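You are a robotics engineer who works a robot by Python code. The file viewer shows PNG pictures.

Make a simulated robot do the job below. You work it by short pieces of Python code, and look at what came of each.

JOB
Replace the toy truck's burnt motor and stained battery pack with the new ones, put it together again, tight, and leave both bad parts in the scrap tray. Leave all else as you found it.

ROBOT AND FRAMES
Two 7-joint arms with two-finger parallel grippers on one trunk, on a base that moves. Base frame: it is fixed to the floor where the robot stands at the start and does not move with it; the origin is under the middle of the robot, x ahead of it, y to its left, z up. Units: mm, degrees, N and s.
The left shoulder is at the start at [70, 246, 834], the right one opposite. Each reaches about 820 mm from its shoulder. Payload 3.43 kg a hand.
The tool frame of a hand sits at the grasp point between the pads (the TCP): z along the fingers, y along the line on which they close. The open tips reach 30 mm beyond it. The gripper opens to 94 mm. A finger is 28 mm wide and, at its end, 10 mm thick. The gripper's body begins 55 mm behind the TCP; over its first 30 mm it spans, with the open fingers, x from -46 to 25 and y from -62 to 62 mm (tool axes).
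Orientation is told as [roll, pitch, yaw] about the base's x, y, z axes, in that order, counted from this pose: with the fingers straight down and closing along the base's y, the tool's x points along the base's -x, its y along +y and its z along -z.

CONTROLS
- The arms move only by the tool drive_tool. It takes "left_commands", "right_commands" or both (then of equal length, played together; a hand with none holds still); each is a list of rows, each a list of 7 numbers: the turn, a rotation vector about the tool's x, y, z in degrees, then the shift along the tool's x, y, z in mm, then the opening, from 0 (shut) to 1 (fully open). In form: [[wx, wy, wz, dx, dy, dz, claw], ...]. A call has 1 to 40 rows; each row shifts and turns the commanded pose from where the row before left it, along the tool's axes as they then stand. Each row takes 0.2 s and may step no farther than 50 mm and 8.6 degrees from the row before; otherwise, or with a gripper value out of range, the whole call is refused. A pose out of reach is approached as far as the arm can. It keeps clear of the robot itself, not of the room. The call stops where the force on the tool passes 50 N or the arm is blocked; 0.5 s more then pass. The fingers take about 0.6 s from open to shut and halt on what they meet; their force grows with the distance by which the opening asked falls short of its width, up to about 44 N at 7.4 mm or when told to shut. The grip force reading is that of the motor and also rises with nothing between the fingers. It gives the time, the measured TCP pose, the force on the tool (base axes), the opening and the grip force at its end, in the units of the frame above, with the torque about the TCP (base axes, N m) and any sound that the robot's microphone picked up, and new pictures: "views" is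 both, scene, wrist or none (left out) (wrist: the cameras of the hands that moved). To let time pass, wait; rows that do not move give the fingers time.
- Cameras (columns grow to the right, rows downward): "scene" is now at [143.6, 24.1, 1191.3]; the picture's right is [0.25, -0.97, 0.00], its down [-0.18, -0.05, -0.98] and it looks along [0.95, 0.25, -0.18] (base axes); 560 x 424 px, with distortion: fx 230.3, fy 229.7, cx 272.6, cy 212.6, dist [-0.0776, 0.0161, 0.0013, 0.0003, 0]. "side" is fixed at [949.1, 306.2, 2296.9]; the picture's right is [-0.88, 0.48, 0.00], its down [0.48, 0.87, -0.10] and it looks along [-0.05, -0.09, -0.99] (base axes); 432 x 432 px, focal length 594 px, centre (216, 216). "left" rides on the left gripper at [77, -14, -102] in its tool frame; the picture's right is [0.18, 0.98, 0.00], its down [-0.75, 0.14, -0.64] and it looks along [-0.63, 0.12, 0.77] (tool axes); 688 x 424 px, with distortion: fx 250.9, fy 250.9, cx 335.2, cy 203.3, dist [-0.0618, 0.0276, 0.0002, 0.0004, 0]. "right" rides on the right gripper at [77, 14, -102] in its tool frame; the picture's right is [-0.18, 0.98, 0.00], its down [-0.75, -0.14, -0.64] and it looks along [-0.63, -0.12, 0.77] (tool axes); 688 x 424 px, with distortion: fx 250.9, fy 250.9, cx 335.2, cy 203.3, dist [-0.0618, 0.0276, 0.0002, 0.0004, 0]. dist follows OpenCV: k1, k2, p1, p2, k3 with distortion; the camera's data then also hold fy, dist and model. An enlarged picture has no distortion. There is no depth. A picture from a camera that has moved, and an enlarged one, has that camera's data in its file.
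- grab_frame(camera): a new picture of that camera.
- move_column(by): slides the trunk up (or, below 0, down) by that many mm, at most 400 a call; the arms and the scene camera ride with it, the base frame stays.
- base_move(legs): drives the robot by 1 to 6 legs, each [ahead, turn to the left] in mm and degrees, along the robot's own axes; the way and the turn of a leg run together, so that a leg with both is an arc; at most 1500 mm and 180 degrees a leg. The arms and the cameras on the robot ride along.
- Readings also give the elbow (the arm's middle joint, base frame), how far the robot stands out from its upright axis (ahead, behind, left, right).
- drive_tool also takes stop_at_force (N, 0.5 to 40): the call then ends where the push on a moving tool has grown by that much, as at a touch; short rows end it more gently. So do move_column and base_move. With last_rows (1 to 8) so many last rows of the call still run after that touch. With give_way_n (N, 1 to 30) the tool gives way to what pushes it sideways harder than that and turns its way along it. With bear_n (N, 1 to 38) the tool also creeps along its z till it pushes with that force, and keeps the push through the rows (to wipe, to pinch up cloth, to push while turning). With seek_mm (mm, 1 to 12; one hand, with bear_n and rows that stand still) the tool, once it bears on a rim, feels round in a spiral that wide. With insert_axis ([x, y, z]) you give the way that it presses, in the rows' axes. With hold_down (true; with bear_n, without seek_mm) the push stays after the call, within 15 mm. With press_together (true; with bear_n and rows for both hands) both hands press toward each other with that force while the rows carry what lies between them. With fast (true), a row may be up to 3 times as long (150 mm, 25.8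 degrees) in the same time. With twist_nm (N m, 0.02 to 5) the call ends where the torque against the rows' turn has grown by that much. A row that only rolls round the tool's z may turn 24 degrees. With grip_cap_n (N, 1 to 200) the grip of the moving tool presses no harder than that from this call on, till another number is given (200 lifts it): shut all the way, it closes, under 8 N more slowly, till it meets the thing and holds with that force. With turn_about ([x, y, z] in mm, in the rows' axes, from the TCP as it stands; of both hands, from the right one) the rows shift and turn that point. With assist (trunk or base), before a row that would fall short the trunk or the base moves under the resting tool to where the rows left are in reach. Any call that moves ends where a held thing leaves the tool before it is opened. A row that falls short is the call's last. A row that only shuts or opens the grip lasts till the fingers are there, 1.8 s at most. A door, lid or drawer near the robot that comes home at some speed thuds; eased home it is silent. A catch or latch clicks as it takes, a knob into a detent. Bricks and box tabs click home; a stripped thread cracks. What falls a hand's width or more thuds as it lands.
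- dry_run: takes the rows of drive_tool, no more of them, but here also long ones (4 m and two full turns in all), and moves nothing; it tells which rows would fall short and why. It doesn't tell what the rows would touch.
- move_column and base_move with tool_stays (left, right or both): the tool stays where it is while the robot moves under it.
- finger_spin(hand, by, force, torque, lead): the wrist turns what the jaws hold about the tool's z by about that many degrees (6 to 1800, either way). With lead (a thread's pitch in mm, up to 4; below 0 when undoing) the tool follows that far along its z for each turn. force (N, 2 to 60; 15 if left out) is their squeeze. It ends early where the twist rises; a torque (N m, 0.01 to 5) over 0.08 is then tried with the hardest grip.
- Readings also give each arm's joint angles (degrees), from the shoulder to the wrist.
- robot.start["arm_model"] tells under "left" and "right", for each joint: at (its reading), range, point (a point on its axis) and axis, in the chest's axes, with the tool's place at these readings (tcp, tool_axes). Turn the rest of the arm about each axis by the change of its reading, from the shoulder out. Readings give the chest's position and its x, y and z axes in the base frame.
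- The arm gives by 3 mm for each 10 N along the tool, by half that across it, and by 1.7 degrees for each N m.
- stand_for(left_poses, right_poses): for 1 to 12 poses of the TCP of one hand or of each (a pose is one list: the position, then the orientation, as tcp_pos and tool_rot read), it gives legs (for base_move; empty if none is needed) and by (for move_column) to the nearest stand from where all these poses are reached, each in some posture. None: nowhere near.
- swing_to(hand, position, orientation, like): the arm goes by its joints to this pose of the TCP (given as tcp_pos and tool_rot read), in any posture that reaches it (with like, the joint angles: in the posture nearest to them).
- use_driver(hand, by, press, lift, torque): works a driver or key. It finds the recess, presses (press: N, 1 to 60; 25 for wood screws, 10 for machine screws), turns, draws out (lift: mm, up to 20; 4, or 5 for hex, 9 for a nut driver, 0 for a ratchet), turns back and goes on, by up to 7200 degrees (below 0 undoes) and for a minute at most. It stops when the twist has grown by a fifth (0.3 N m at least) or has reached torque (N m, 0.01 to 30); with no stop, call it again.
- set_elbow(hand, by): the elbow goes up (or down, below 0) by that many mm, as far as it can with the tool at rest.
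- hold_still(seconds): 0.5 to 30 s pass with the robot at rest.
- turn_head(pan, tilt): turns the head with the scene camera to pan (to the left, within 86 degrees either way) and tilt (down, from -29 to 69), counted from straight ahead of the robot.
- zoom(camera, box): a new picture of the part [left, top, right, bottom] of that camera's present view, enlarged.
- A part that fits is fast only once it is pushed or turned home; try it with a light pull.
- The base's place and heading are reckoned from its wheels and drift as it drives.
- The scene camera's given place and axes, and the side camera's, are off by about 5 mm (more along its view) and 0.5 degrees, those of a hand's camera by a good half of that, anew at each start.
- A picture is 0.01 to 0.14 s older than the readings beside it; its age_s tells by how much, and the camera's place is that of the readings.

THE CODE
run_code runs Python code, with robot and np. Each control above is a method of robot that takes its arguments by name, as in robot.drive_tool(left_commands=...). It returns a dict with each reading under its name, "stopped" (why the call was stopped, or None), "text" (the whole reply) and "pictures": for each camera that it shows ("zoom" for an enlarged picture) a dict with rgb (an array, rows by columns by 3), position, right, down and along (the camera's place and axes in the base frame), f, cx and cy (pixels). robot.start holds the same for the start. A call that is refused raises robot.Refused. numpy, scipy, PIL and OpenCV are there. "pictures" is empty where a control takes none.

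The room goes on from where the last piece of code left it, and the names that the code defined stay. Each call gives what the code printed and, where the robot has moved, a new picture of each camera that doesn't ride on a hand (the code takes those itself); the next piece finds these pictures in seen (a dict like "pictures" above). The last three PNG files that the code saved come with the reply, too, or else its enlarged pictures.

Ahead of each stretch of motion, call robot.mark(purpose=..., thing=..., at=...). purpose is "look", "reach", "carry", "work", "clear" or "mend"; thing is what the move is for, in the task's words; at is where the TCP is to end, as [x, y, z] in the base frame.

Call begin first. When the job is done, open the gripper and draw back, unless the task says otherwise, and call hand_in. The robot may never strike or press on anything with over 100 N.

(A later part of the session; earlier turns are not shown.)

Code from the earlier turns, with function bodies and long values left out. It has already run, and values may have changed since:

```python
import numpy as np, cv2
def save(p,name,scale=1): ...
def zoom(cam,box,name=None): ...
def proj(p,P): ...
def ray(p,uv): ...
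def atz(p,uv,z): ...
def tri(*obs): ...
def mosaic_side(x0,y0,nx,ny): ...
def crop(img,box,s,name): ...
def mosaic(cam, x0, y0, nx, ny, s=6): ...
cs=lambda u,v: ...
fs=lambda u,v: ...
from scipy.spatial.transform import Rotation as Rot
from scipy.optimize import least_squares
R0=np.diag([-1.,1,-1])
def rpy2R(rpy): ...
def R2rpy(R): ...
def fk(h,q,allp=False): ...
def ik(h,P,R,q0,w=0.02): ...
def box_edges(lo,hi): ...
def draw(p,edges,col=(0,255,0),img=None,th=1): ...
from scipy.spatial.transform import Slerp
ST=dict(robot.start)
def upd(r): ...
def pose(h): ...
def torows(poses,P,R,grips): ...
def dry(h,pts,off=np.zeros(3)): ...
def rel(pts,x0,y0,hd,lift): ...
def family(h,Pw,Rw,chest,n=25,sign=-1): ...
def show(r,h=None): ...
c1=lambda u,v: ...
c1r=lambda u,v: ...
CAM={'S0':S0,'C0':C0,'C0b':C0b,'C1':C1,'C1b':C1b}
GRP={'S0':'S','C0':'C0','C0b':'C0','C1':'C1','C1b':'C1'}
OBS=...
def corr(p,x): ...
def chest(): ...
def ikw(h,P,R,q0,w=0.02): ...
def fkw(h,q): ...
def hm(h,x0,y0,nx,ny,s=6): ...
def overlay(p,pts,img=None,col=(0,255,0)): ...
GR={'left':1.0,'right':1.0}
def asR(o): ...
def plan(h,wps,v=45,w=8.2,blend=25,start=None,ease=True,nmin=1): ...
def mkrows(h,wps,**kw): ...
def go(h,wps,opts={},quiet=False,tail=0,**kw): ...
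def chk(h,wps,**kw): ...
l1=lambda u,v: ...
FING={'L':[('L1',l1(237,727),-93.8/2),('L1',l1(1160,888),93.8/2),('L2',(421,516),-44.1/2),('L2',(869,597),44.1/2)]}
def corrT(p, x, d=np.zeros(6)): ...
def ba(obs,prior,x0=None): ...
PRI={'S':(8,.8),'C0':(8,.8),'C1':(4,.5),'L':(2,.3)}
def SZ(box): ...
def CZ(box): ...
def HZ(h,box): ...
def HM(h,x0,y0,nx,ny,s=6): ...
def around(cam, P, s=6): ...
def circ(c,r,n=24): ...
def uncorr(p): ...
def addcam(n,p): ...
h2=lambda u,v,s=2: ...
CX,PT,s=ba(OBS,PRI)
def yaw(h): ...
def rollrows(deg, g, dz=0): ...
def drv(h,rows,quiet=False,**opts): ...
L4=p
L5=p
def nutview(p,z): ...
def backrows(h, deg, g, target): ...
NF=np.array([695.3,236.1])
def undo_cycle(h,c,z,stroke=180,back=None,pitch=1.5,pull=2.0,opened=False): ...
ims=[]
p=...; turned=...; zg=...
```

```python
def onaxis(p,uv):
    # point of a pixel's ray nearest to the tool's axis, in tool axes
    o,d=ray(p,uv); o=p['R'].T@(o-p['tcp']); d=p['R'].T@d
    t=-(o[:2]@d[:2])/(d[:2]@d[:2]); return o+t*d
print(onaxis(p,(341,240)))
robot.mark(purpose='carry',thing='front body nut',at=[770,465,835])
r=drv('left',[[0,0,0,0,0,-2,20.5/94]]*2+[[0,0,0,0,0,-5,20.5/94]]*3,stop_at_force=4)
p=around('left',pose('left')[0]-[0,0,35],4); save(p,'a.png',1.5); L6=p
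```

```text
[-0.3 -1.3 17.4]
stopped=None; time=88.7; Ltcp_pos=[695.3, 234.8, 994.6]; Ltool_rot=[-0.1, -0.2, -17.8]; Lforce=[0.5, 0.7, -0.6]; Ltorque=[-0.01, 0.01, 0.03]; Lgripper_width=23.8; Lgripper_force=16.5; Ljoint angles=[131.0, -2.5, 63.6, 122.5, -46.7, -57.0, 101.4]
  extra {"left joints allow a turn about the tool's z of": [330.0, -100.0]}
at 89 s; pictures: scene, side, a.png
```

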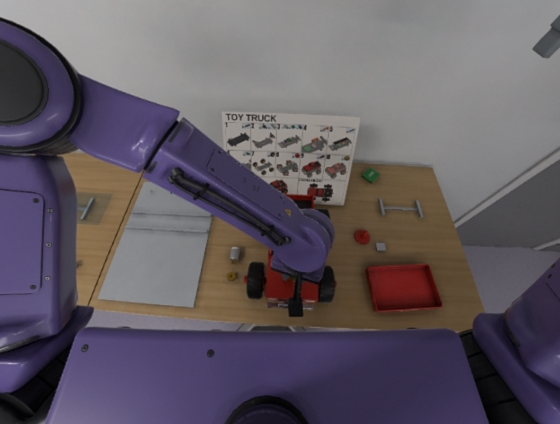

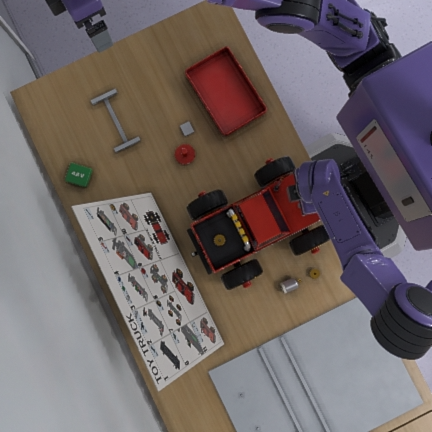

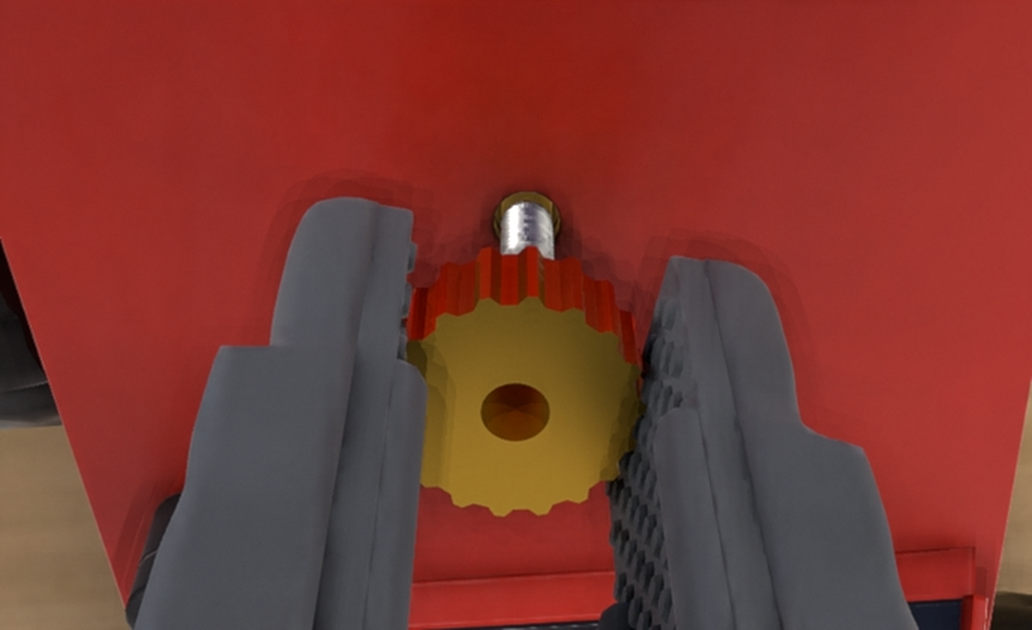

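```python
print(onaxis(L6,h2(515.5,412,1.5)), atz(L6,h2(527,220,1.5),937))
TY=np.degrees(np.arctan2(*(PT['nutR']-PT['nutF'])[[1,0]])); print('truck yaw',TY)
def Rz(a): return Rot.from_euler('z',a,degrees=True).as_matrix()
ex=Rz(TY)[:,0]; ey=Rz(TY)[:,1]
lc=(PT['lamp1']+PT['lamp4'])/2
obst=[]
for k in (-27,-9,9,27):
    for a in np.linspace(0,2*np.pi,24):
        for d in (-5.5,0,5.5): obst.append(lc+ey*(k+6.8*np.cos(a))+[0,0,6.8*np.sin(a)]+ex*d)
for k in np.linspace(-44,44,30):
    for a in np.linspace(0,2*np.pi,12): obst.append(lc+ey*k+ex*4*np.cos(a)+[0,0,-9+4*np.sin(a)])
obst=np.array(obst)
def hand_boxes(w):
    return [([-25,-46,-100],[25,46,-55]),([-46,-20,-105],[-25,20,-68]),([-14,w/2,-55],[14,w/2+17,0]),([-14,-w/2-17,-55],[14,-w/2,0]),([-14,w/2,0],[14,w/2+10,30]),([-14,-w/2-10,0],[14,-w/2,30]),([25,-28,-130],[105,2,-88])]
def clearance(P,R,w,pts):
    q=(pts-P)@R
    return min(np.linalg.norm(np.maximum(np.maximum(np.array(lo)-q,q-np.array(hi)),0),axis=1).min() for lo,hi in hand_boxes(w))
def tilted(c,ztip,al,th):
    R=Rz(TY+th)@Rot.from_euler('y',al,degrees=True).as_matrix()@R0
    return np.array([c[0],c[1],ztip])-R[:,2]*30+Rz(TY+th)[:,0]*(-4*np.tan(np.radians(al))),R
for al in (0,10,15,20,25):
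    zt=911.7+2.5+14*np.sin(np.radians(al))
    print(al,round(zt,1),[round(clearance(*tilted(PT['nutR'],zt,al,th),33,obst),1) for th in (-90,-75,-60,-45,0,45,60,75,90)])
print(tilted(PT['nutR'],918,15,0))
```

```text
[-0.2 -1.  19.4] [694.1 235.2 937. ]
truck yaw -2.901644345238778
0 914.2 [np.float64(0.0), np.float64(0.0), np.float64(0.0), np.float64(0.0), np.float64(18.2), np.float64(0.0), np.float64(0.0), np.float64(0.0), np.float64(0.0)]
10 916.6 [np.float64(0.0), np.float64(0.3), np.float64(2.6), np.float64(3.8), np.float64(32.7), np.float64(3.9), np.float64(2.7), np.float64(0.3), np.float64(0.0)]
15 917.8 [np.float64(0.0), np.float64(2.0), np.float64(4.9), np.float64(9.4), np.float64(40.2), np.float64(9.4), np.float64(4.9), np.float64(2.0), np.float64(0.0)]
20 919.0 [np.float64(0.0), np.float64(2.7), np.float64(7.2), np.float64(15.5), np.float64(47.6), np.float64(15.5), np.float64(7.1), np.float64(2.7), np.float64(0.0)]
25 920.1 [np.float64(0.0), np.float64(4.0), np.float64(11.1), np.float64(21.8), np.float64(52.7), np.float64(21.9), np.float64(11.1), np.float64(4.0), np.float64(0.0)]
(array([910.9, 225.8, 947. ]), array([[-1. ,  0.1, -0.3],
       [ 0. ,  1. ,  0. ],
       [ 0.3,  0. , -1. ]]))
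at 89 s; pictures: none, as the robot has not moved
```

```python
W1=[([700,345,1000],-30),([768,462,905],-45),([770,465,850],-45)]
print(chk('left',W1))
r=go('left',W1,v=40,blend=60)
r=go('left',[([770,465,828],None)],v=3,ease=False,opts=dict(stop_at_force=3))
p=around('left',pose('left')[0]-[0,0,25],4); save(p,'a.png',1.2)
```

```text
every row is in reach
stopped=None; time=91.1; Ltcp_pos=[771.2, 466.2, 853.8]; Ltool_rot=[0.1, 0.1, -45.1]; Lforce=[-1.6, 0.5, -0.5]; Ltorque=[-0.01, -0.04, 0.02]; Lgripper_width=23.8; Lgripper_force=16.5; Ljoint angles=[113.0, 36.5, 31.4, 129.3, -90.8, -51.9, 57.3]
  extra {"left joints allow a turn about the tool's z of": [230.0, -110.0]}
stopped=stopped in row 8 (left hand): the force on the tool changed by as much as was asked; the commanded pose now lies on the row's line, as far along as the tool got; time=93.2; Ltcp_pos=[768.3, 466.2, 833.6]; Ltool_rot=[0.1, 0.2, -45.1]; Lforce=[0.4, 0.0, -0.5]; Ltorque=[0.0, 0.01, -0.01]; Lgripper_width=23.8; Lgripper_force=17.3; Ljoint angles=[109.6, 34.8, 31.1, 127.1, -94.3, -50.3, 59.1]
  extra {"left joints allow a turn about the tool's z of": [230.0, -110.0], 'stopped in row 8 (left hand)': "the force on the tool changed by as much as was asked; the commanded pose now lies on the row's line, as far along as the tool got"}
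at 93 s; pictures: scene, side, a.png
```

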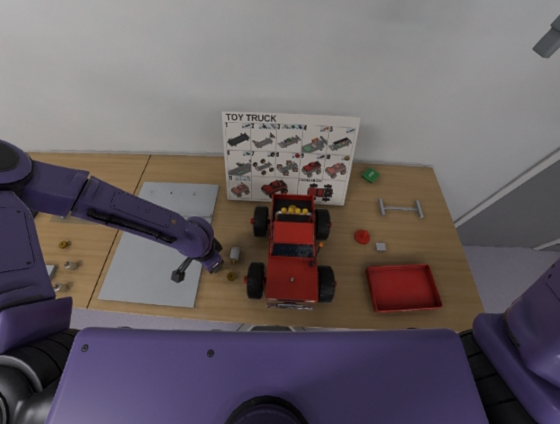

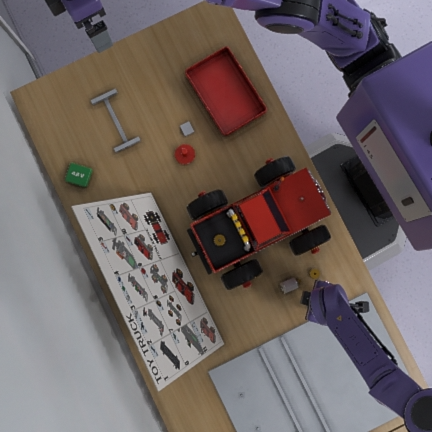

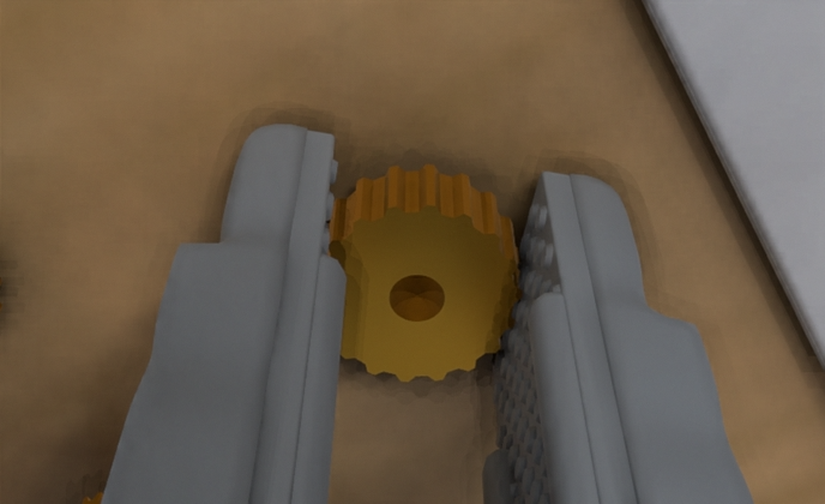

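```python
PARK={'nutF':pose('left')}
AL=18.
def tpose(c,ztip,th,al=None):
    al=AL if al is None else al
    R=Rz(TY+th)@Rot.from_euler('y',al,degrees=True).as_matrix()@R0
    # the pad's middle, 2 mm toward its low corner, meets the nut's axis 3.5 mm above the tip
    G=np.array([c[0],c[1],ztip+3.5])
    return G-R@np.array([-1.0,0,26.6]),R
NR=PT['nutR'][:2].copy()
P,R=pose('left')
hov=tpose(NR,918.5+30,-55)
W2=[(P+[0,0,60],None,38,30),([850,400,1010],tpose(NR,0,-50,10)[1],38),(hov[0]+[0,60,25],hov[1],38),(hov[0],hov[1],38,25)]
GR['left']=36/94
rows=mkrows('left',W2,blend=50)
po,_=plan('left',W2,blend=50); print(len(rows),min(clearance(a,b,38,obst) for a,b in po))
# dry run with one stroke there and back
extra=[tpose(NR,918.5,t) for t in (-55,-35,-15,5,30,55,30,5,-15,-35,-55)]
print(robot.dry_run(left_commands=rows+torows(extra,*hov,[.3]*len(extra)))['text'])
```

```text
13 6.673927167968401
every row is in reach
at 93 s; pictures: scene, side
```

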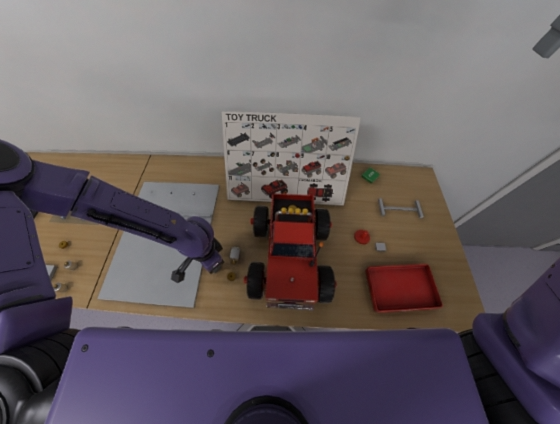

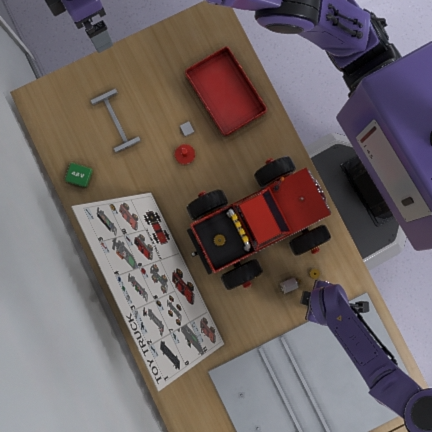

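```python
print([round(float(clearance(*tpose(NR,918.5+d,-55),34,obst)),1) for d in (0,10,20,30,45)])
hov=tpose(NR,918.5+22,-52)
W2=[(P+[0,0,60],None,36,30),([870,400,1010],tpose(NR,0,-50,10)[1],35),(hov[0]+[8,50,30],hov[1],34),(hov[0],hov[1],34,22)]
po,_=plan('left',W2,blend=50); print([round(float(clearance(a,b,35,obst))) for a,b in po])
robot.mark(purpose='clear',thing='front body nut',at=[float(x) for x in P+[0,0,60]])
r=drv('left',[[0,0,0,0,0,0,36/94]],quiet=True)
robot.mark(purpose='reach',thing='rear body nut',at=[float(x) for x in tpose(NR,918.5,-52)[0]])
r=go('left',W2,blend=50); print(hov[0],R2rpy(hov[1]))
L7=around('left',PT['nutR'],4)
save(draw(L7,circ(PT['nutR'],12.5)+circ(PT['nutR'],3.3)),'a.png',2)
```

```text
[7.6, 15.8, 15.6, 13.6, 12.0]
[164, 159, 149, 123, 106, 95, 68, 32, 19, 15, 15, 15, 16]
stopped=None; time=97.0; Ltcp_pos=[910.6, 219.2, 968.9]; Ltool_rot=[-0.1, 17.9, -55.0]; Lforce=[0.2, 0.3, -0.3]; Ltorque=[-0.03, 0.03, 0.0]; Lgripper_width=33.8; Lgripper_force=0.1; Ljoint angles=[106.2, -16.4, 51.9, 58.8, -18.7, -99.8, 35.8]
  extra {"left joints allow a turn about the tool's z of": [250.0, -50.0]}
[908.3 220.2 969.6] [  0.   18.  -54.9]
at 97 s; pictures: scene, side, a.png
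```

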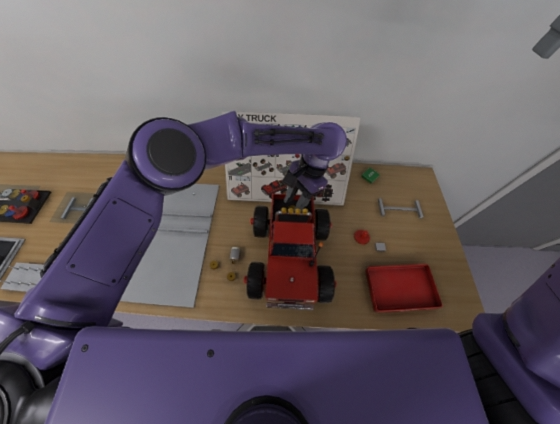

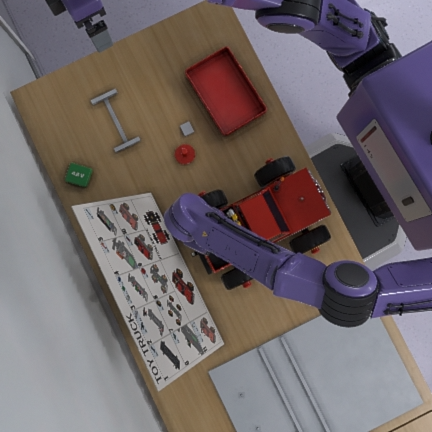

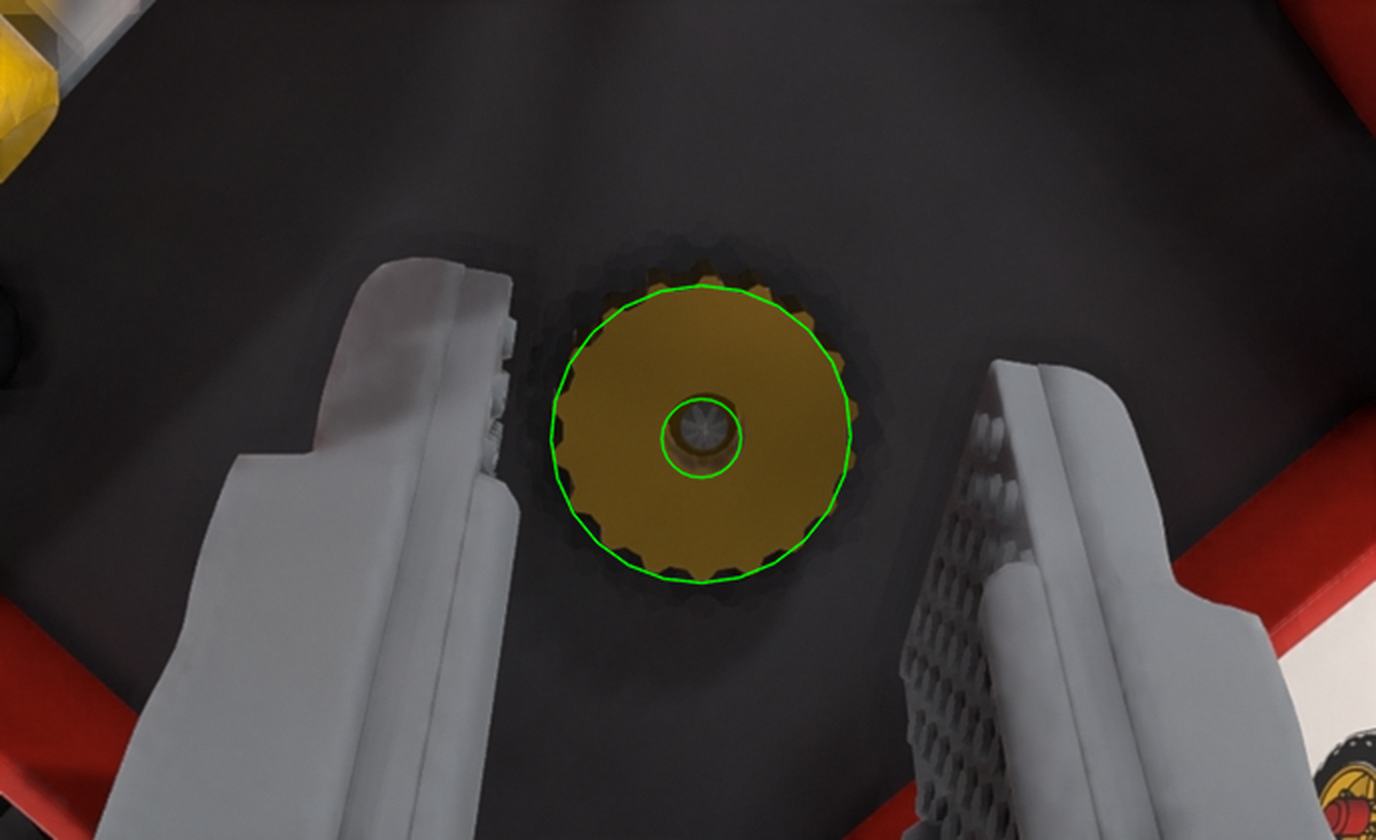

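```python
addcam('L6',L6); addcam('L7',L7); addcam('L4',L4); addcam('L5',L5)
OBS['nutR']['L7']=h2(705,433)
HELD={'L':[('L6',h2(515.5,412,1.5))]}
FING['L']+=[('L6',h2(412,210,1.5),-23.8/2),('L6',h2(675,257,1.5),23.8/2),('L7',h2(511,274),-33.8/2),('L7',h2(995,361),33.8/2)]
def ba(obs,prior):
    names=[n for n in obs if len(obs[n])>1]; gs=list(prior)
    used=sorted({c for n in names for c in obs[n]})
    poses=sorted({tuple(CAM[c]['tcp']) for c in used if 'tcp' in CAM[c]})
    fh=[g for g in FING if g in gs]
    X0=np.array([PT[n] if n in PT else tri(*[(CAM[c],uv) for c,uv in obs[n].items()])[0] for n in names])
    ng,npz=len(gs),len(poses)
    byc={c:[(i,obs[n][c]) for i,n in enumerate(names) if c in obs[n]] for c in used}
    byc={c:(np.array([a for a,b in v]),np.array([b for a,b in v],float)) for c,v in byc.items()}
    def f(v):
        cx={g:v[6*i:6*i+6] for i,g in enumerate(gs)}; D=v[6*ng:6*(ng+npz)].reshape(-1,6); F=v[6*(ng+npz):6*(ng+npz)+3]; X=v[6*(ng+npz)+3:].reshape(-1,3)
        res=[]
        for c in used:
            cam=corrT(CAM[c],cx[GRP[c]],D[poses.index(tuple(CAM[c]['tcp']))]) if 'tcp' in CAM[c] else corr(CAM[c],cx[GRP[c]])
            res.append(((proj(cam,X[byc[c][0]])-byc[c][1])/(1.5 if 'tcp' in CAM[c] else 1)).ravel())
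        for g in fh:
            for c,uv,y in FING[g]:
                p=CAM[c]; res.append((proj(corrT(p,cx[g]),p['tcp']+p['R']@np.array([F[0],y+np.sign(y)*F[1],F[2]]))[0]-uv)/3)
            for c,uv in HELD.get(g,[]): res.append([onaxis(corrT(CAM[c],cx[g]),uv)[1]/0.3])
        return np.r_[np.concatenate(res),np.concatenate([cx[g]/np.repeat(prior[g],3) for g in gs]),(D/np.repeat([.8,.12],3)).ravel(),(F-[13,0.3,29.3])/[1,1,.7]]
    s=least_squares(f,np.r_[np.concatenate([CX.get(g,np.zeros(6)) for g in gs]),np.zeros(6*npz),13,0,29,X0.ravel()],loss='soft_l1',max_nfev=40)
    print('finger',s.x[6*(ng+npz):6*(ng+npz)+3],'rms',np.sqrt(np.mean(s.fun**2)).round(2))
    return {g:s.x[6*i:6*i+6] for i,g in enumerate(gs)},dict(zip(names,s.x[6*(ng+npz)+3:].reshape(-1,3))),s
CX,PT,s=ba(OBS,PRI); print({k:v.round(2).tolist() for k,v in CX.items()})
for k in ['nutF','nutR','hoodFL','floorRL','floorRR','lamp1','lamp4','spare','matFR']: print(k,PT[k])
print(onaxis(corrT(CAM['L6'],CX['L']),HELD['L'][0][1]))
p=corrT(CAM['L7'],CX['L']); print(atz(p,h2(705,433),PT['nutR'][2]))
for c,uv,y in FING['L']:
    q=corrT(CAM[c],CX['L']); o,d=ray(q,uv); o=q['R'].T@(o-q['tcp']); d=q['R'].T@d; print(c,y,o+d*(29.3-o[2])/d[2])
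```

```text
finger [13.7  0.8 29.3] rms 0.87
{'S': [7.3, -4.08, -5.38, -0.12, 0.1, -0.4], 'C0': [-1.05, -5.35, 4.73, 0.03, -0.07, -0.4], 'C1': [3.38, -3.46, 6.91, -0.15, 0.05, 0.13], 'L': [0.5, -1.01, 0.84, -0.07, -0.17, -0.07]}
nutF [694.9 237.  952. ]
nutR [904.4 226.7 927.2]
hoodFL [653.3 300.5 938.2]
floorRL [947.8 282.  912.7]
floorRR [942.6 166.3 913.2]
lamp1 [854.3 202.1 997.3]
lamp4 [857.1 256.1 997.2]
spare [733.9 408.1 815.1]
matFR [644.5 510.1 806. ]
[-0.1 -0.8 18.4]
[904.4 226.6 927.2]
L1 -46.9 [ 14.4 -47.4  29.3]
L1 46.9 [14.3 48.7 29.3]
L2 -22.05 [ 12.6 -22.5  29.3]
L2 22.05 [12.2 23.2 29.3]
L6 -11.9 [ 13.7 -13.5  29.3]
L6 11.9 [13.5 12.6 29.3]
L7 -16.9 [ 14.  -18.   29.3]
L7 16.9 [13.8 17.8 29.3]
at 97 s; pictures: none, as the robot has not moved
```

```python
NR=np.array([904.4,226.6]); ZT=919.0
tgt=tpose(NR,ZT,-52)
r=go('left',[(tgt[0],tgt[1],33)],v=6,opts=dict(stop_at_force=5)); print(tgt[0])
L8=around('left',PT['nutR'],4)
print(atz(L8,proj(L8,PT['nutR'])[0],927.2))
G=around('scene',[880,225,990],4)
save(np.hstack([draw(L8,circ(PT['nutR'],12.5)+circ(PT['nutR'],3.3)),G['rgb'][:420]]),'a.png',1.5)
```

```text
stopped=None; time=98.5; Ltcp_pos=[907.0, 219.8, 949.7]; Ltool_rot=[-0.1, 18.2, -55.0]; Lforce=[-0.4, -0.4, 0.2]; Ltorque=[-0.01, -0.03, 0.01]; Lgripper_width=33.8; Lgripper_force=0.1; Ljoint angles=[104.3, -16.9, 50.4, 58.9, -20.3, -97.2, 35.1]
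  extra {"left joints allow a turn about the tool's z of": [250.0, -50.0]}
[908.6 220.7 948.1]
[904.4 226.7 927.2]
at 98 s; pictures: scene, side, a.png
```

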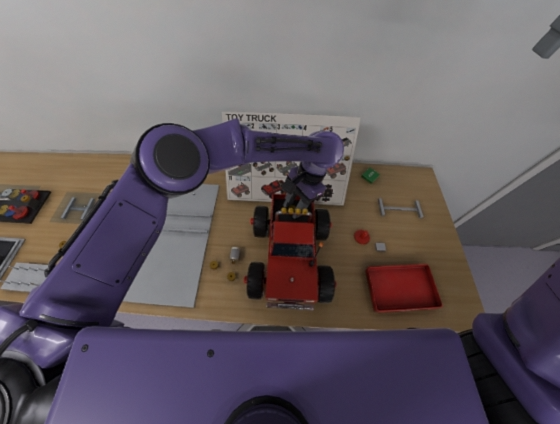

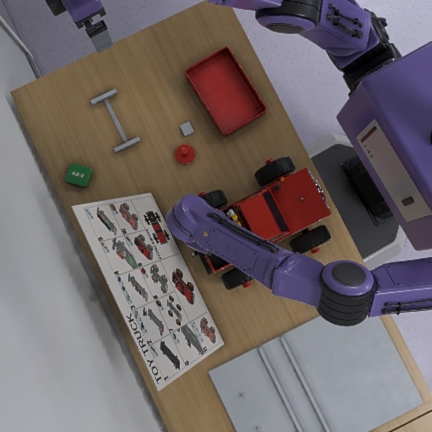

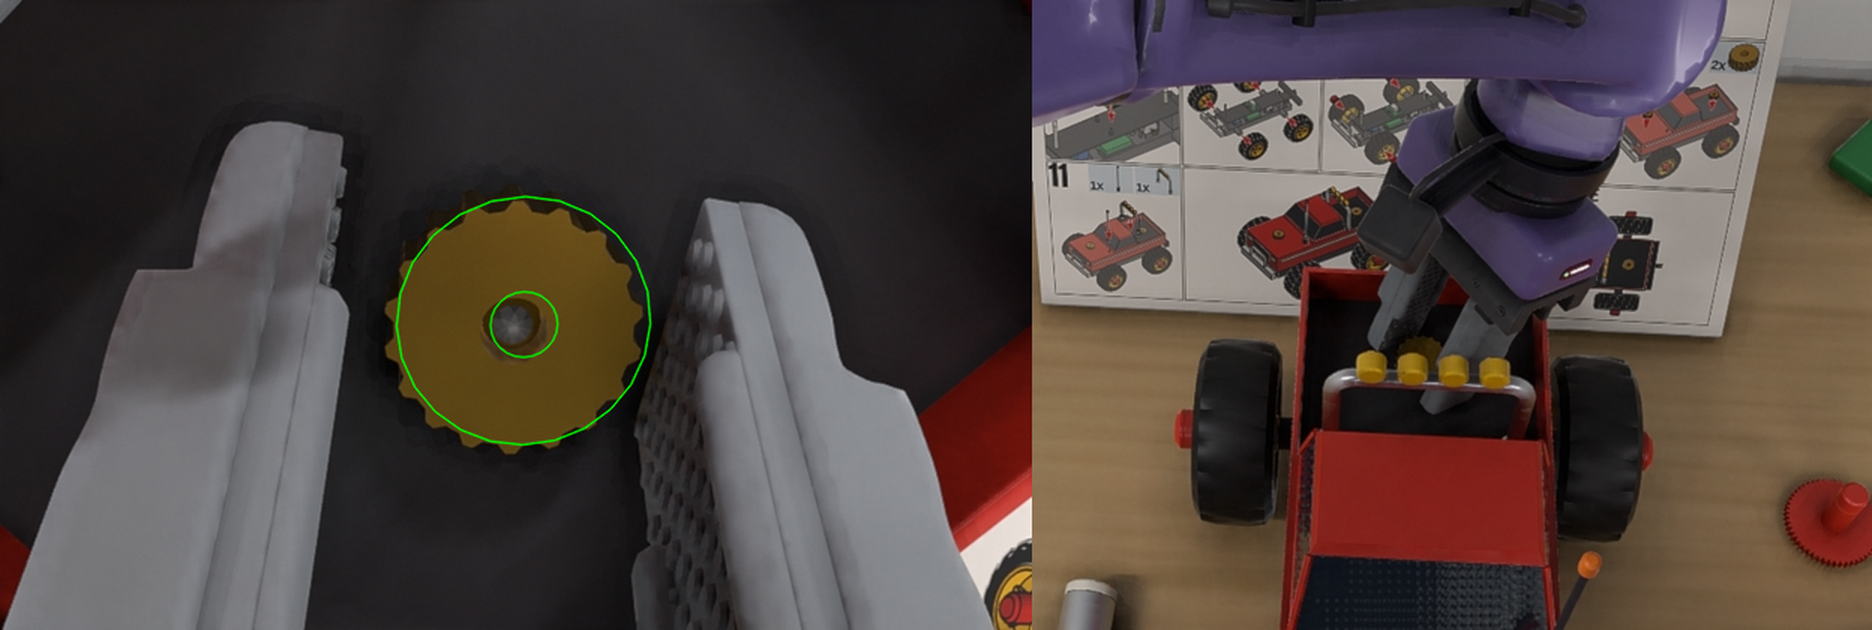

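```python
CUR=tgt   # commanded pose, tracked from row to row
def arc(c,z0,z1,t0,t1,step=8.4):
    n=int(np.ceil(abs(t1-t0)/step)); return [tpose(c,z0+(z1-z0)*i/n,t0+(t1-t0)*i/n) for i in range(1,n+1)]
def chain(h,items,**opts):
    # items: (pose or None for standing still, opening in mm)
    global CUR
    poses=[];cur=CUR
    for ps,g in items:
        cur=cur if ps is None else ps; poses.append(cur)
    rows=torows(poses,*CUR,[g/94 for _,g in items])
    r=drv(h,rows,quiet=True,**opts); CUR=cur
    print(r['stopped'],r['time'],'err',pose(h)[0]-cur[0],'F',r.get(h+'_mean force',r[h+'_force']),'T',r[h+'_torque'],r[h+'_gripper_width'],r[h+'_gripper_force'],r.get('sound') or '')
    return r
robot.mark(purpose='work',thing='rear body nut',at=[float(x) for x in tpose(NR,ZT+6,52)[0]])
r=chain('left',[(None,18.5)]+[(a,18.5) for a in arc(NR,ZT,ZT+0.4,-52,52)]+[(None,18.5)]*2,twist_nm=0.8)
print(r['left_joint angles'],r['left_tool_rot'])
L9=around('left',PT['nutR'],4)
G=around('scene',[880,225,990],4)
save(np.hstack([draw(L9,circ(PT['nutR'],12.5)+circ(PT['nutR'],3.3)),G['rgb'][:420]]),'a.png',1.3)
```

```text
None 102.0 err [ 0.1 -0.2  2.5] F [2.73, -1.13, 0.29] T [0.0, -0.04, 0.03] 24.1 26.5 
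[117.7, -6.7, 37.9, 79.9, -2.2, -56.6, 102.4] [-0.2, 17.8, 49.1]
at 102 s; pictures: scene, side, a.png
```

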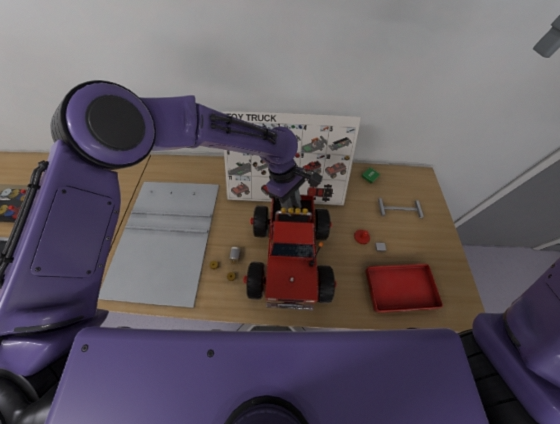

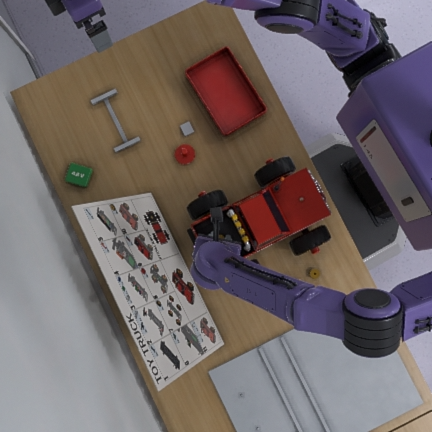

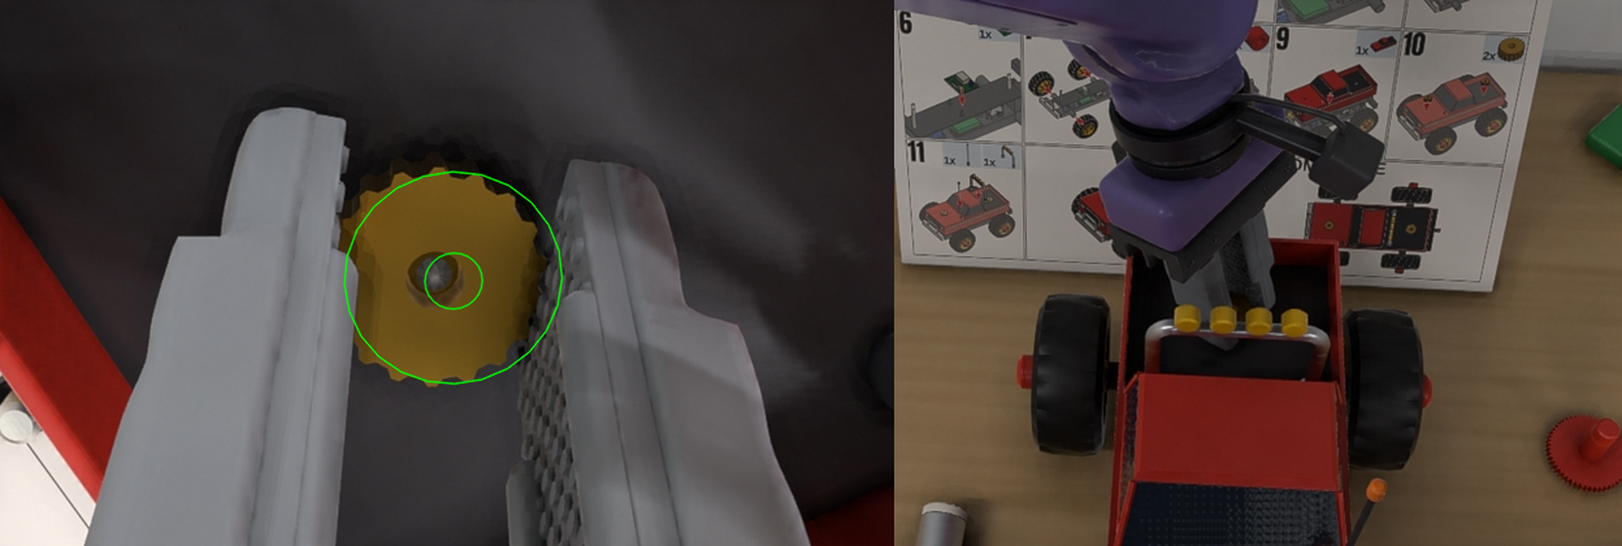

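```python
NR=np.array([904.8,226.4]); turnedR=104; TH=53; th_now=52
def rear_undo(pull=0):
    global turnedR,th_now
    z0=917.8+max(0,turnedR/360*1.35-0.5); z1=z0+2*TH/360*1.35
    zc=CUR[0][2]-tpose(NR,0,0)[0][2]
    it=[(None,32)]+[(a,32) for a in arc(NR,zc,z0,th_now,-TH)]+[(None,20.5)]+[(a,20.5) for a in arc(NR,z0,z1,-TH,TH)]
    if pull: it+=[(tpose(NR,z1+pull,TH),20.5)]+[(None,20.5)]*3
    r=chain('left',it); turnedR+=2*TH; th_now=TH
    return r
ims=[]
for i in range(5):
    r=rear_undo()
    ims.append(around('left',[NR[0],NR[1],928],6)['rgb'][:,150:540])
    if r['stopped'] or np.linalg.norm(r['left_force'])>12: break
print(turnedR)
save(np.hstack(ims),'a.png',0.9)
```

```text
None 109.0 err [ 0.3 -0.9  1.3] F [1.8, 0.5, 0.0] T [0.02, -0.04, 0.03] 24.1 17.1 
None 116.0 err [-0.7 -1.1  2.5] F [2.0, -0.6, 2.1] T [-0.12, -0.15, 0.01] 23.8 21.5 
None 122.7 err [-1.1 -0.6  0.3] F [1.7, -3.3, -0.7] T [-0.17, -0.11, -0.02] 24.2 17.0 
None 129.7 err [-2.2 -2.4  1.8] F [1.7, -2.2, 1.1] T [-0.14, -0.05, 0.0] 24.2 17.9 
None 136.7 err [-2.1 -2.2  1.9] F [2.5, -2.7, 0.8] T [-0.03, -0.1, -0.01] 24.1 20.7 
634
at 137 s; pictures: scene, side, a.png
```

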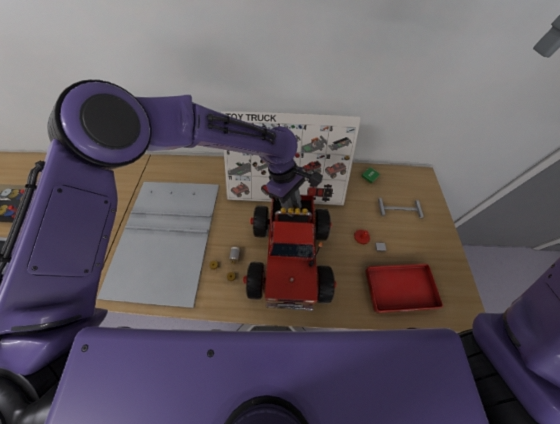

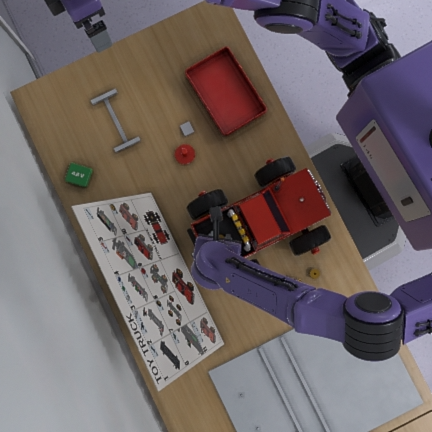

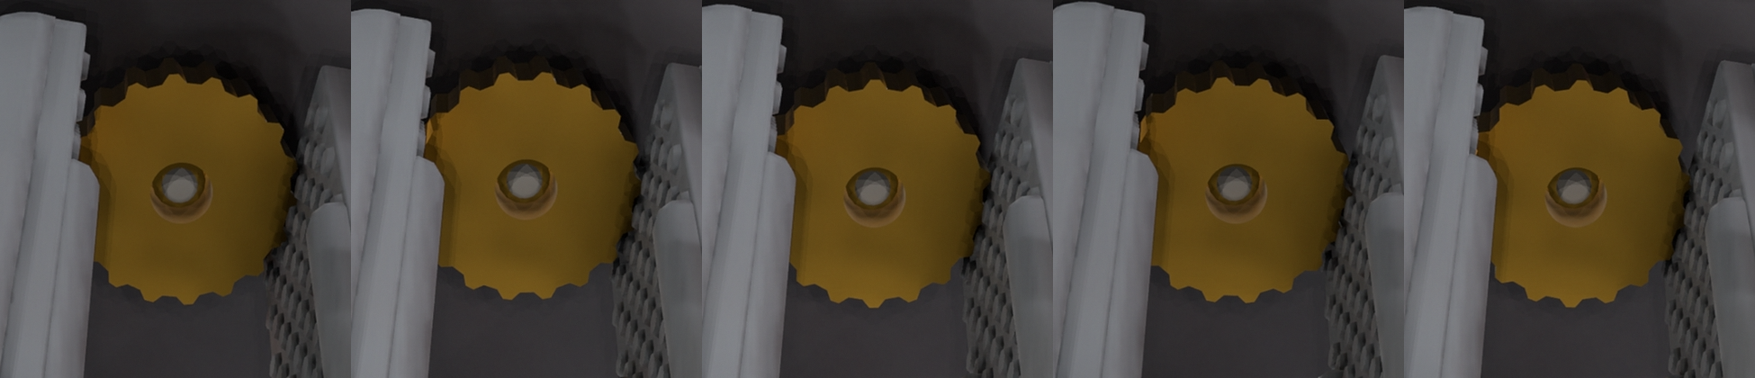

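```python
p=around('left',[NR[0],NR[1],928],6)
s1=around('side',[690,238,940]); 
save(np.hstack([overlay(s1,PT)[:420],draw(p,circ([NR[0],NR[1],929.3],12.5)+circ([NR[0],NR[1],929.3],3.3))]),'a.png',1.6)
print(pose('left')[0],ST['left_tool_rot'],CUR[0],R2rpy(CUR[1]))
```

```text
[907.4 229.8 950.7] [-0.1, 18.0, 50.6] [909.5 232.  948.8] [ 0.  18.  50.1]
at 137 s; pictures: a.png
```

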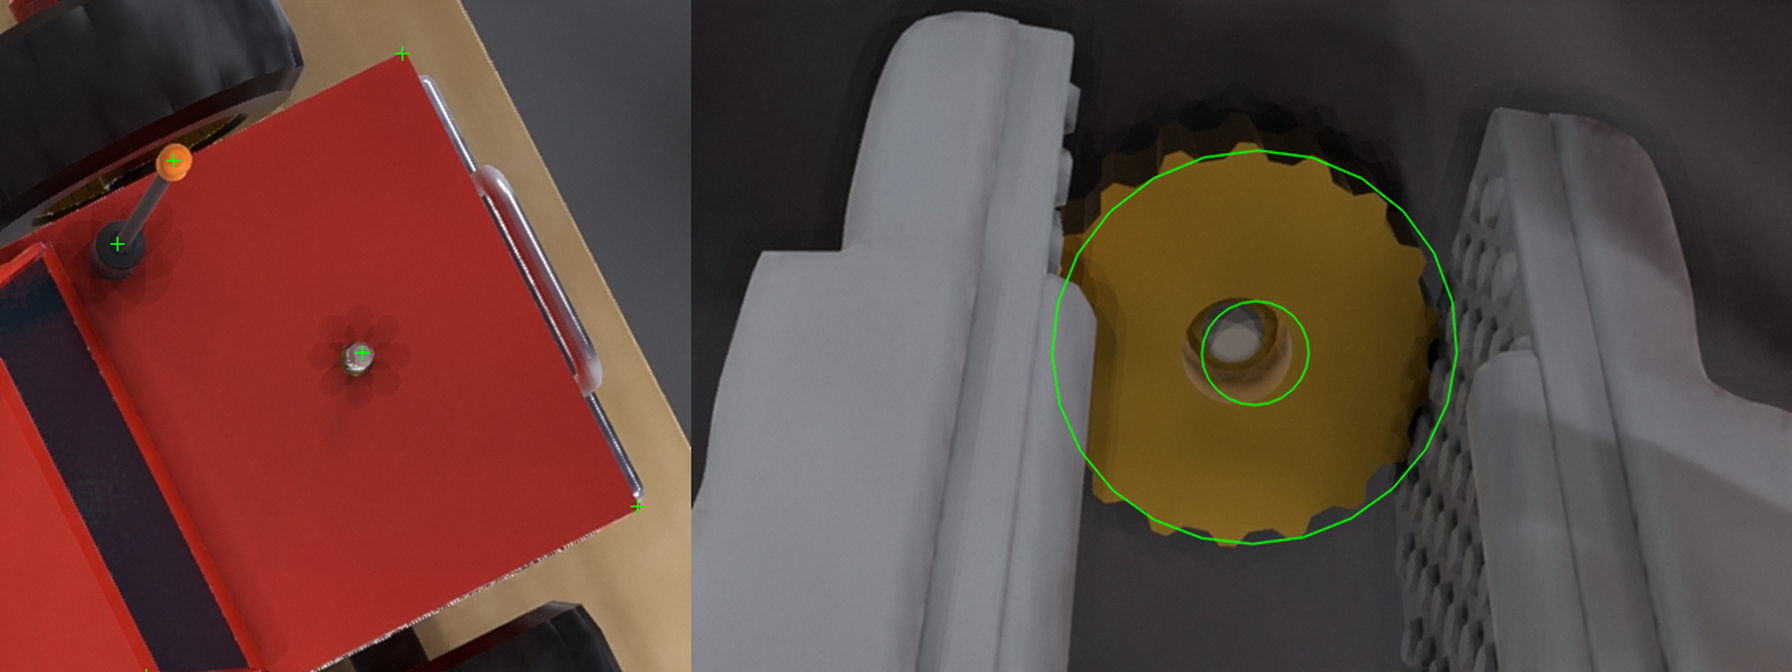

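```python
def resync(h,k=0.5):
    global CUR
    P,R=pose(h); F=np.array(ST[h+'_force']); 
    d=P-CUR[0]-F*np.array([.15,.15,.3])
    CUR=(CUR[0]+k*d, Slerp([0,1],Rot.from_matrix([CUR[1],R]))(k*0.6).as_matrix())
ims=[]
for i in range(9):
    resync('left')
    pull=2.2 if turnedR+2*TH>=1350 else 0
    r=rear_undo(pull)
    ims.append(around('left',[NR[0],NR[1],931],6)['rgb'][60:380,200:490])
    if r['stopped'] or np.linalg.norm(r['left_force'])>12: break
    if pull and r['left_mean force'][2]>-1.8: break
print(turnedR)
save(np.hstack(ims),'a.png',0.7)
```

```text
None 144.1 err [-1.7 -2.1  0.6] F [-0.4, -4.7, 0.1] T [-0.14, -0.06, 0.03] 23.7 17.8 
None 151.0 err [-0.8 -1.6  1.2] F [-0.2, -4.1, 0.0] T [-0.2, -0.06, -0.04] 23.9 21.8 
None 158.8 err [-1.3 -1.9  0.8] F [0.9, -7.4, 0.4] T [-0.27, -0.05, 0.01] 23.9 18.0 
None 166.5 err [-2.5 -1.8  1.9] F [0.7, -8.1, 0.3] T [-0.2, -0.06, -0.04] 24.0 17.0 
None 174.1 err [-1.  -1.   0.7] F [-2.8, -5.4, 0.3] T [-0.21, 0.01, -0.02] 24.3 21.2 
None 181.6 err [-0.7 -1.7  0.8] F [-0.7, -6.9, 0.4] T [-0.27, -0.05, -0.03] 23.8 16.6 
None 190.2 err [-0.8 -0.6 -0.8] F [-1.69, -7.9, -2.02] T [-0.27, -0.06, 0.02] 23.8 16.8 
None 198.8 err [-2.6 -0.7  0.7] F [-1.76, -5.43, -1.46] T [-0.17, 0.02, 0.03] 24.0 20.8 
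1482
at 199 s; pictures: scene, side, a.png
```

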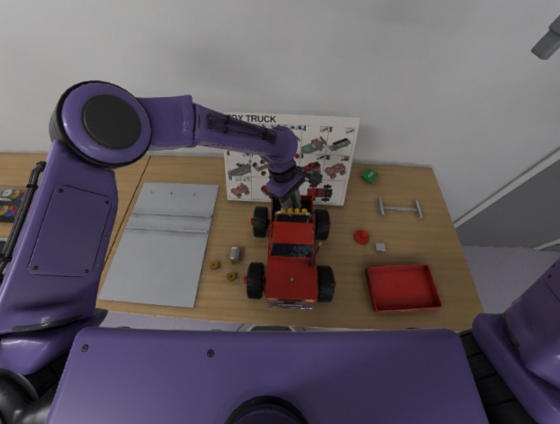

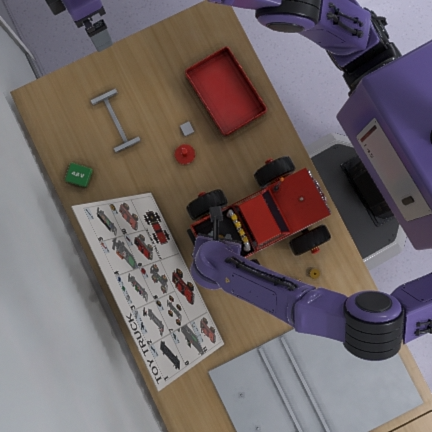

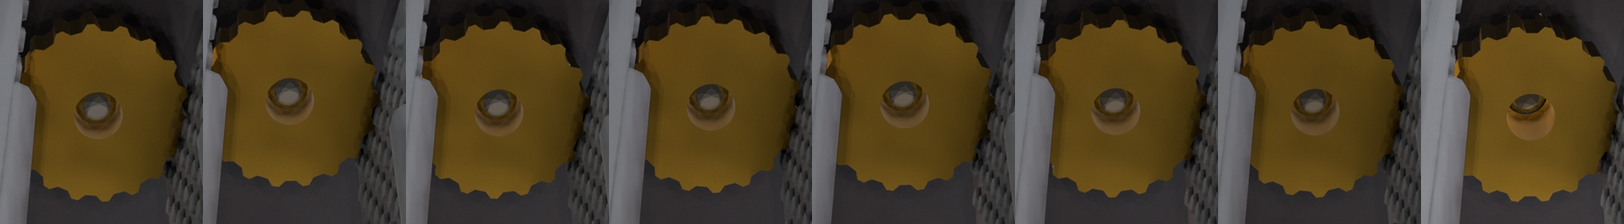

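```python
robot.mark(purpose='carry',thing='rear body nut',at=[895,455,835])
P,R=pose('left')
rows=[list(np.r_[0,0,0,R.T@np.array(d),20.5/94]) for d in ([-0.3,-0.8,1.5],[0,0,2.5],[0,0,5],[0,0,5],[0,0,5])]
r=drv('left',rows,stop_at_force=5)
p=around('left',pose('left')[0]+pose('left')[1][:,2]*24,4); save(p,'a.png',1.5); L10=p
```

```text
stopped=None; time=200.4; Ltcp_pos=[909.1, 233.4, 974.4]; Ltool_rot=[0.0, 17.7, 50.1]; Lforce=[0.1, -0.3, 0.5]; Ltorque=[-0.03, 0.01, 0.0]; Lgripper_width=24.0; Lgripper_force=21.1; Ljoint angles=[119.8, -4.8, 39.8, 81.2, -3.0, -58.9, 105.6]
  extra {"left joints allow a turn about the tool's z of": [320.0, -80.0]}
at 200 s; pictures: scene, side, a.png
```

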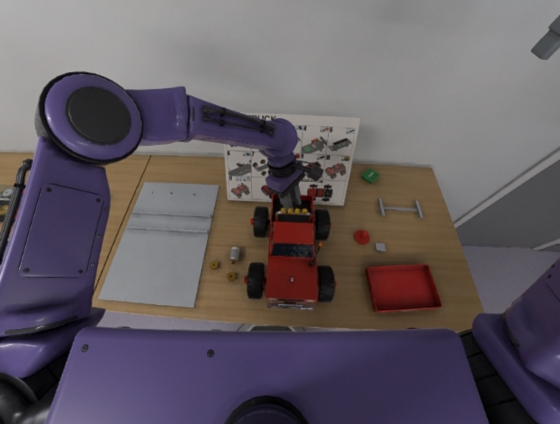

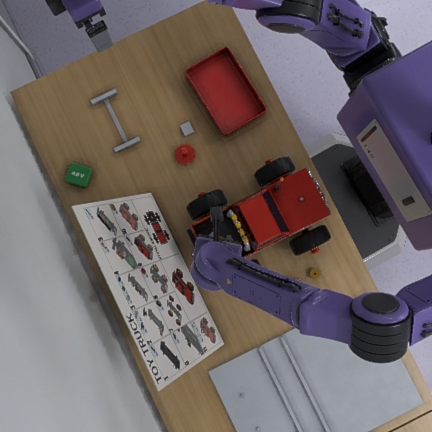

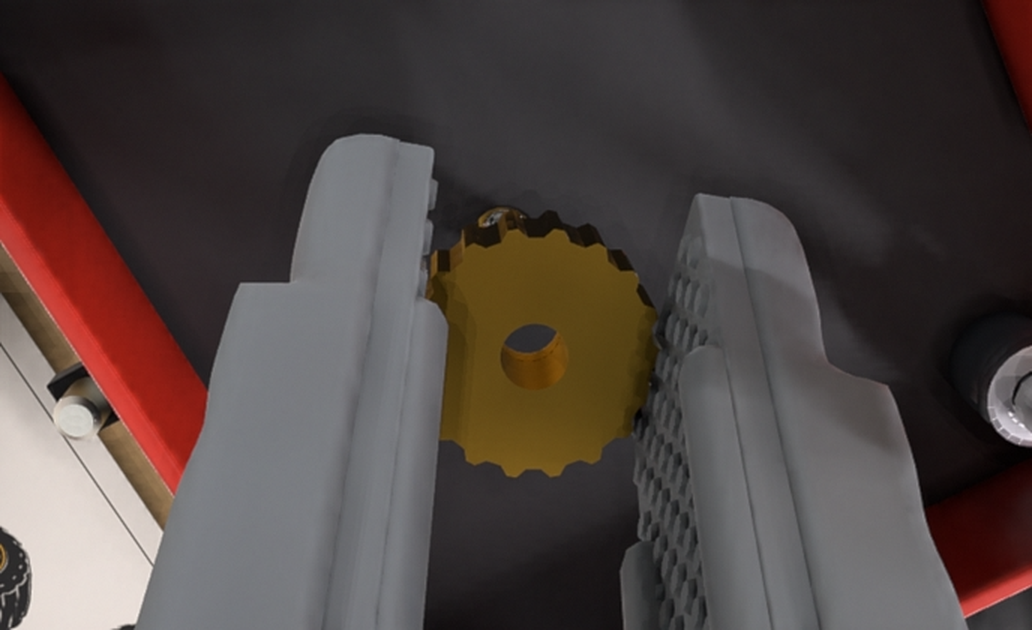

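```python
P,R=pose('left'); GR['left']=20.5/94
hv=tpose([875,460],822,10)
W=[(P+[6,8,45],None),([905,380,1000],tpose(NR,0,25)[1]),(hv[0]+[0,-5,60],hv[1]),(hv[0],hv[1],None,25)]
po,_=plan('left',W,blend=50,v=40); print([round(float(clearance(a,b,25,obst))) for a,b in po])
r=go('left',W,blend=50,v=40)
P,R=pose('left')
r=go('left',[(P-[0,0,22],None)],v=3,ease=False,opts=dict(stop_at_force=3))
p=around('left',pose('left')[0]+pose('left')[1][:,2]*24,4); save(p,'a.png',1.2)
```

```text
[19, 19, 25, 45, 64, 90, 108, 121, 136, 144, 148, 151]
stopped=None; time=203.2; Ltcp_pos=[883.4, 461.1, 851.3]; Ltool_rot=[0.2, 18.2, 7.3]; Lforce=[-0.7, 0.5, -0.7]; Ltorque=[0.0, 0.03, -0.01]; Lgripper_width=24.0; Lgripper_force=21.4; Ljoint angles=[107.6, 21.4, 32.1, 91.7, -30.9, -61.6, 60.8]
  extra {"left joints allow a turn about the tool's z of": [260.0, -160.0]}
stopped=stopped in row 8 (left hand): the force on the tool changed by as much as was asked; the commanded pose now lies on the row's line, as far along as the tool got; time=205.4; Ltcp_pos=[882.4, 461.6, 834.1]; Ltool_rot=[0.2, 18.2, 7.4]; Lforce=[-0.4, -0.9, -0.7]; Ltorque=[-0.01, -0.01, -0.02]; Lgripper_width=24.0; Lgripper_force=21.7; Ljoint angles=[105.4, 20.6, 31.7, 90.0, -31.3, -60.1, 59.8]
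  extra {"left joints allow a turn about the tool's z of": [260.0, -160.0], 'stopped in row 8 (left hand)': "the force on the tool changed by as much as was asked; the commanded pose now lies on the row's line, as far along as the tool got"}
at 205 s; pictures: scene, side, a.png
```

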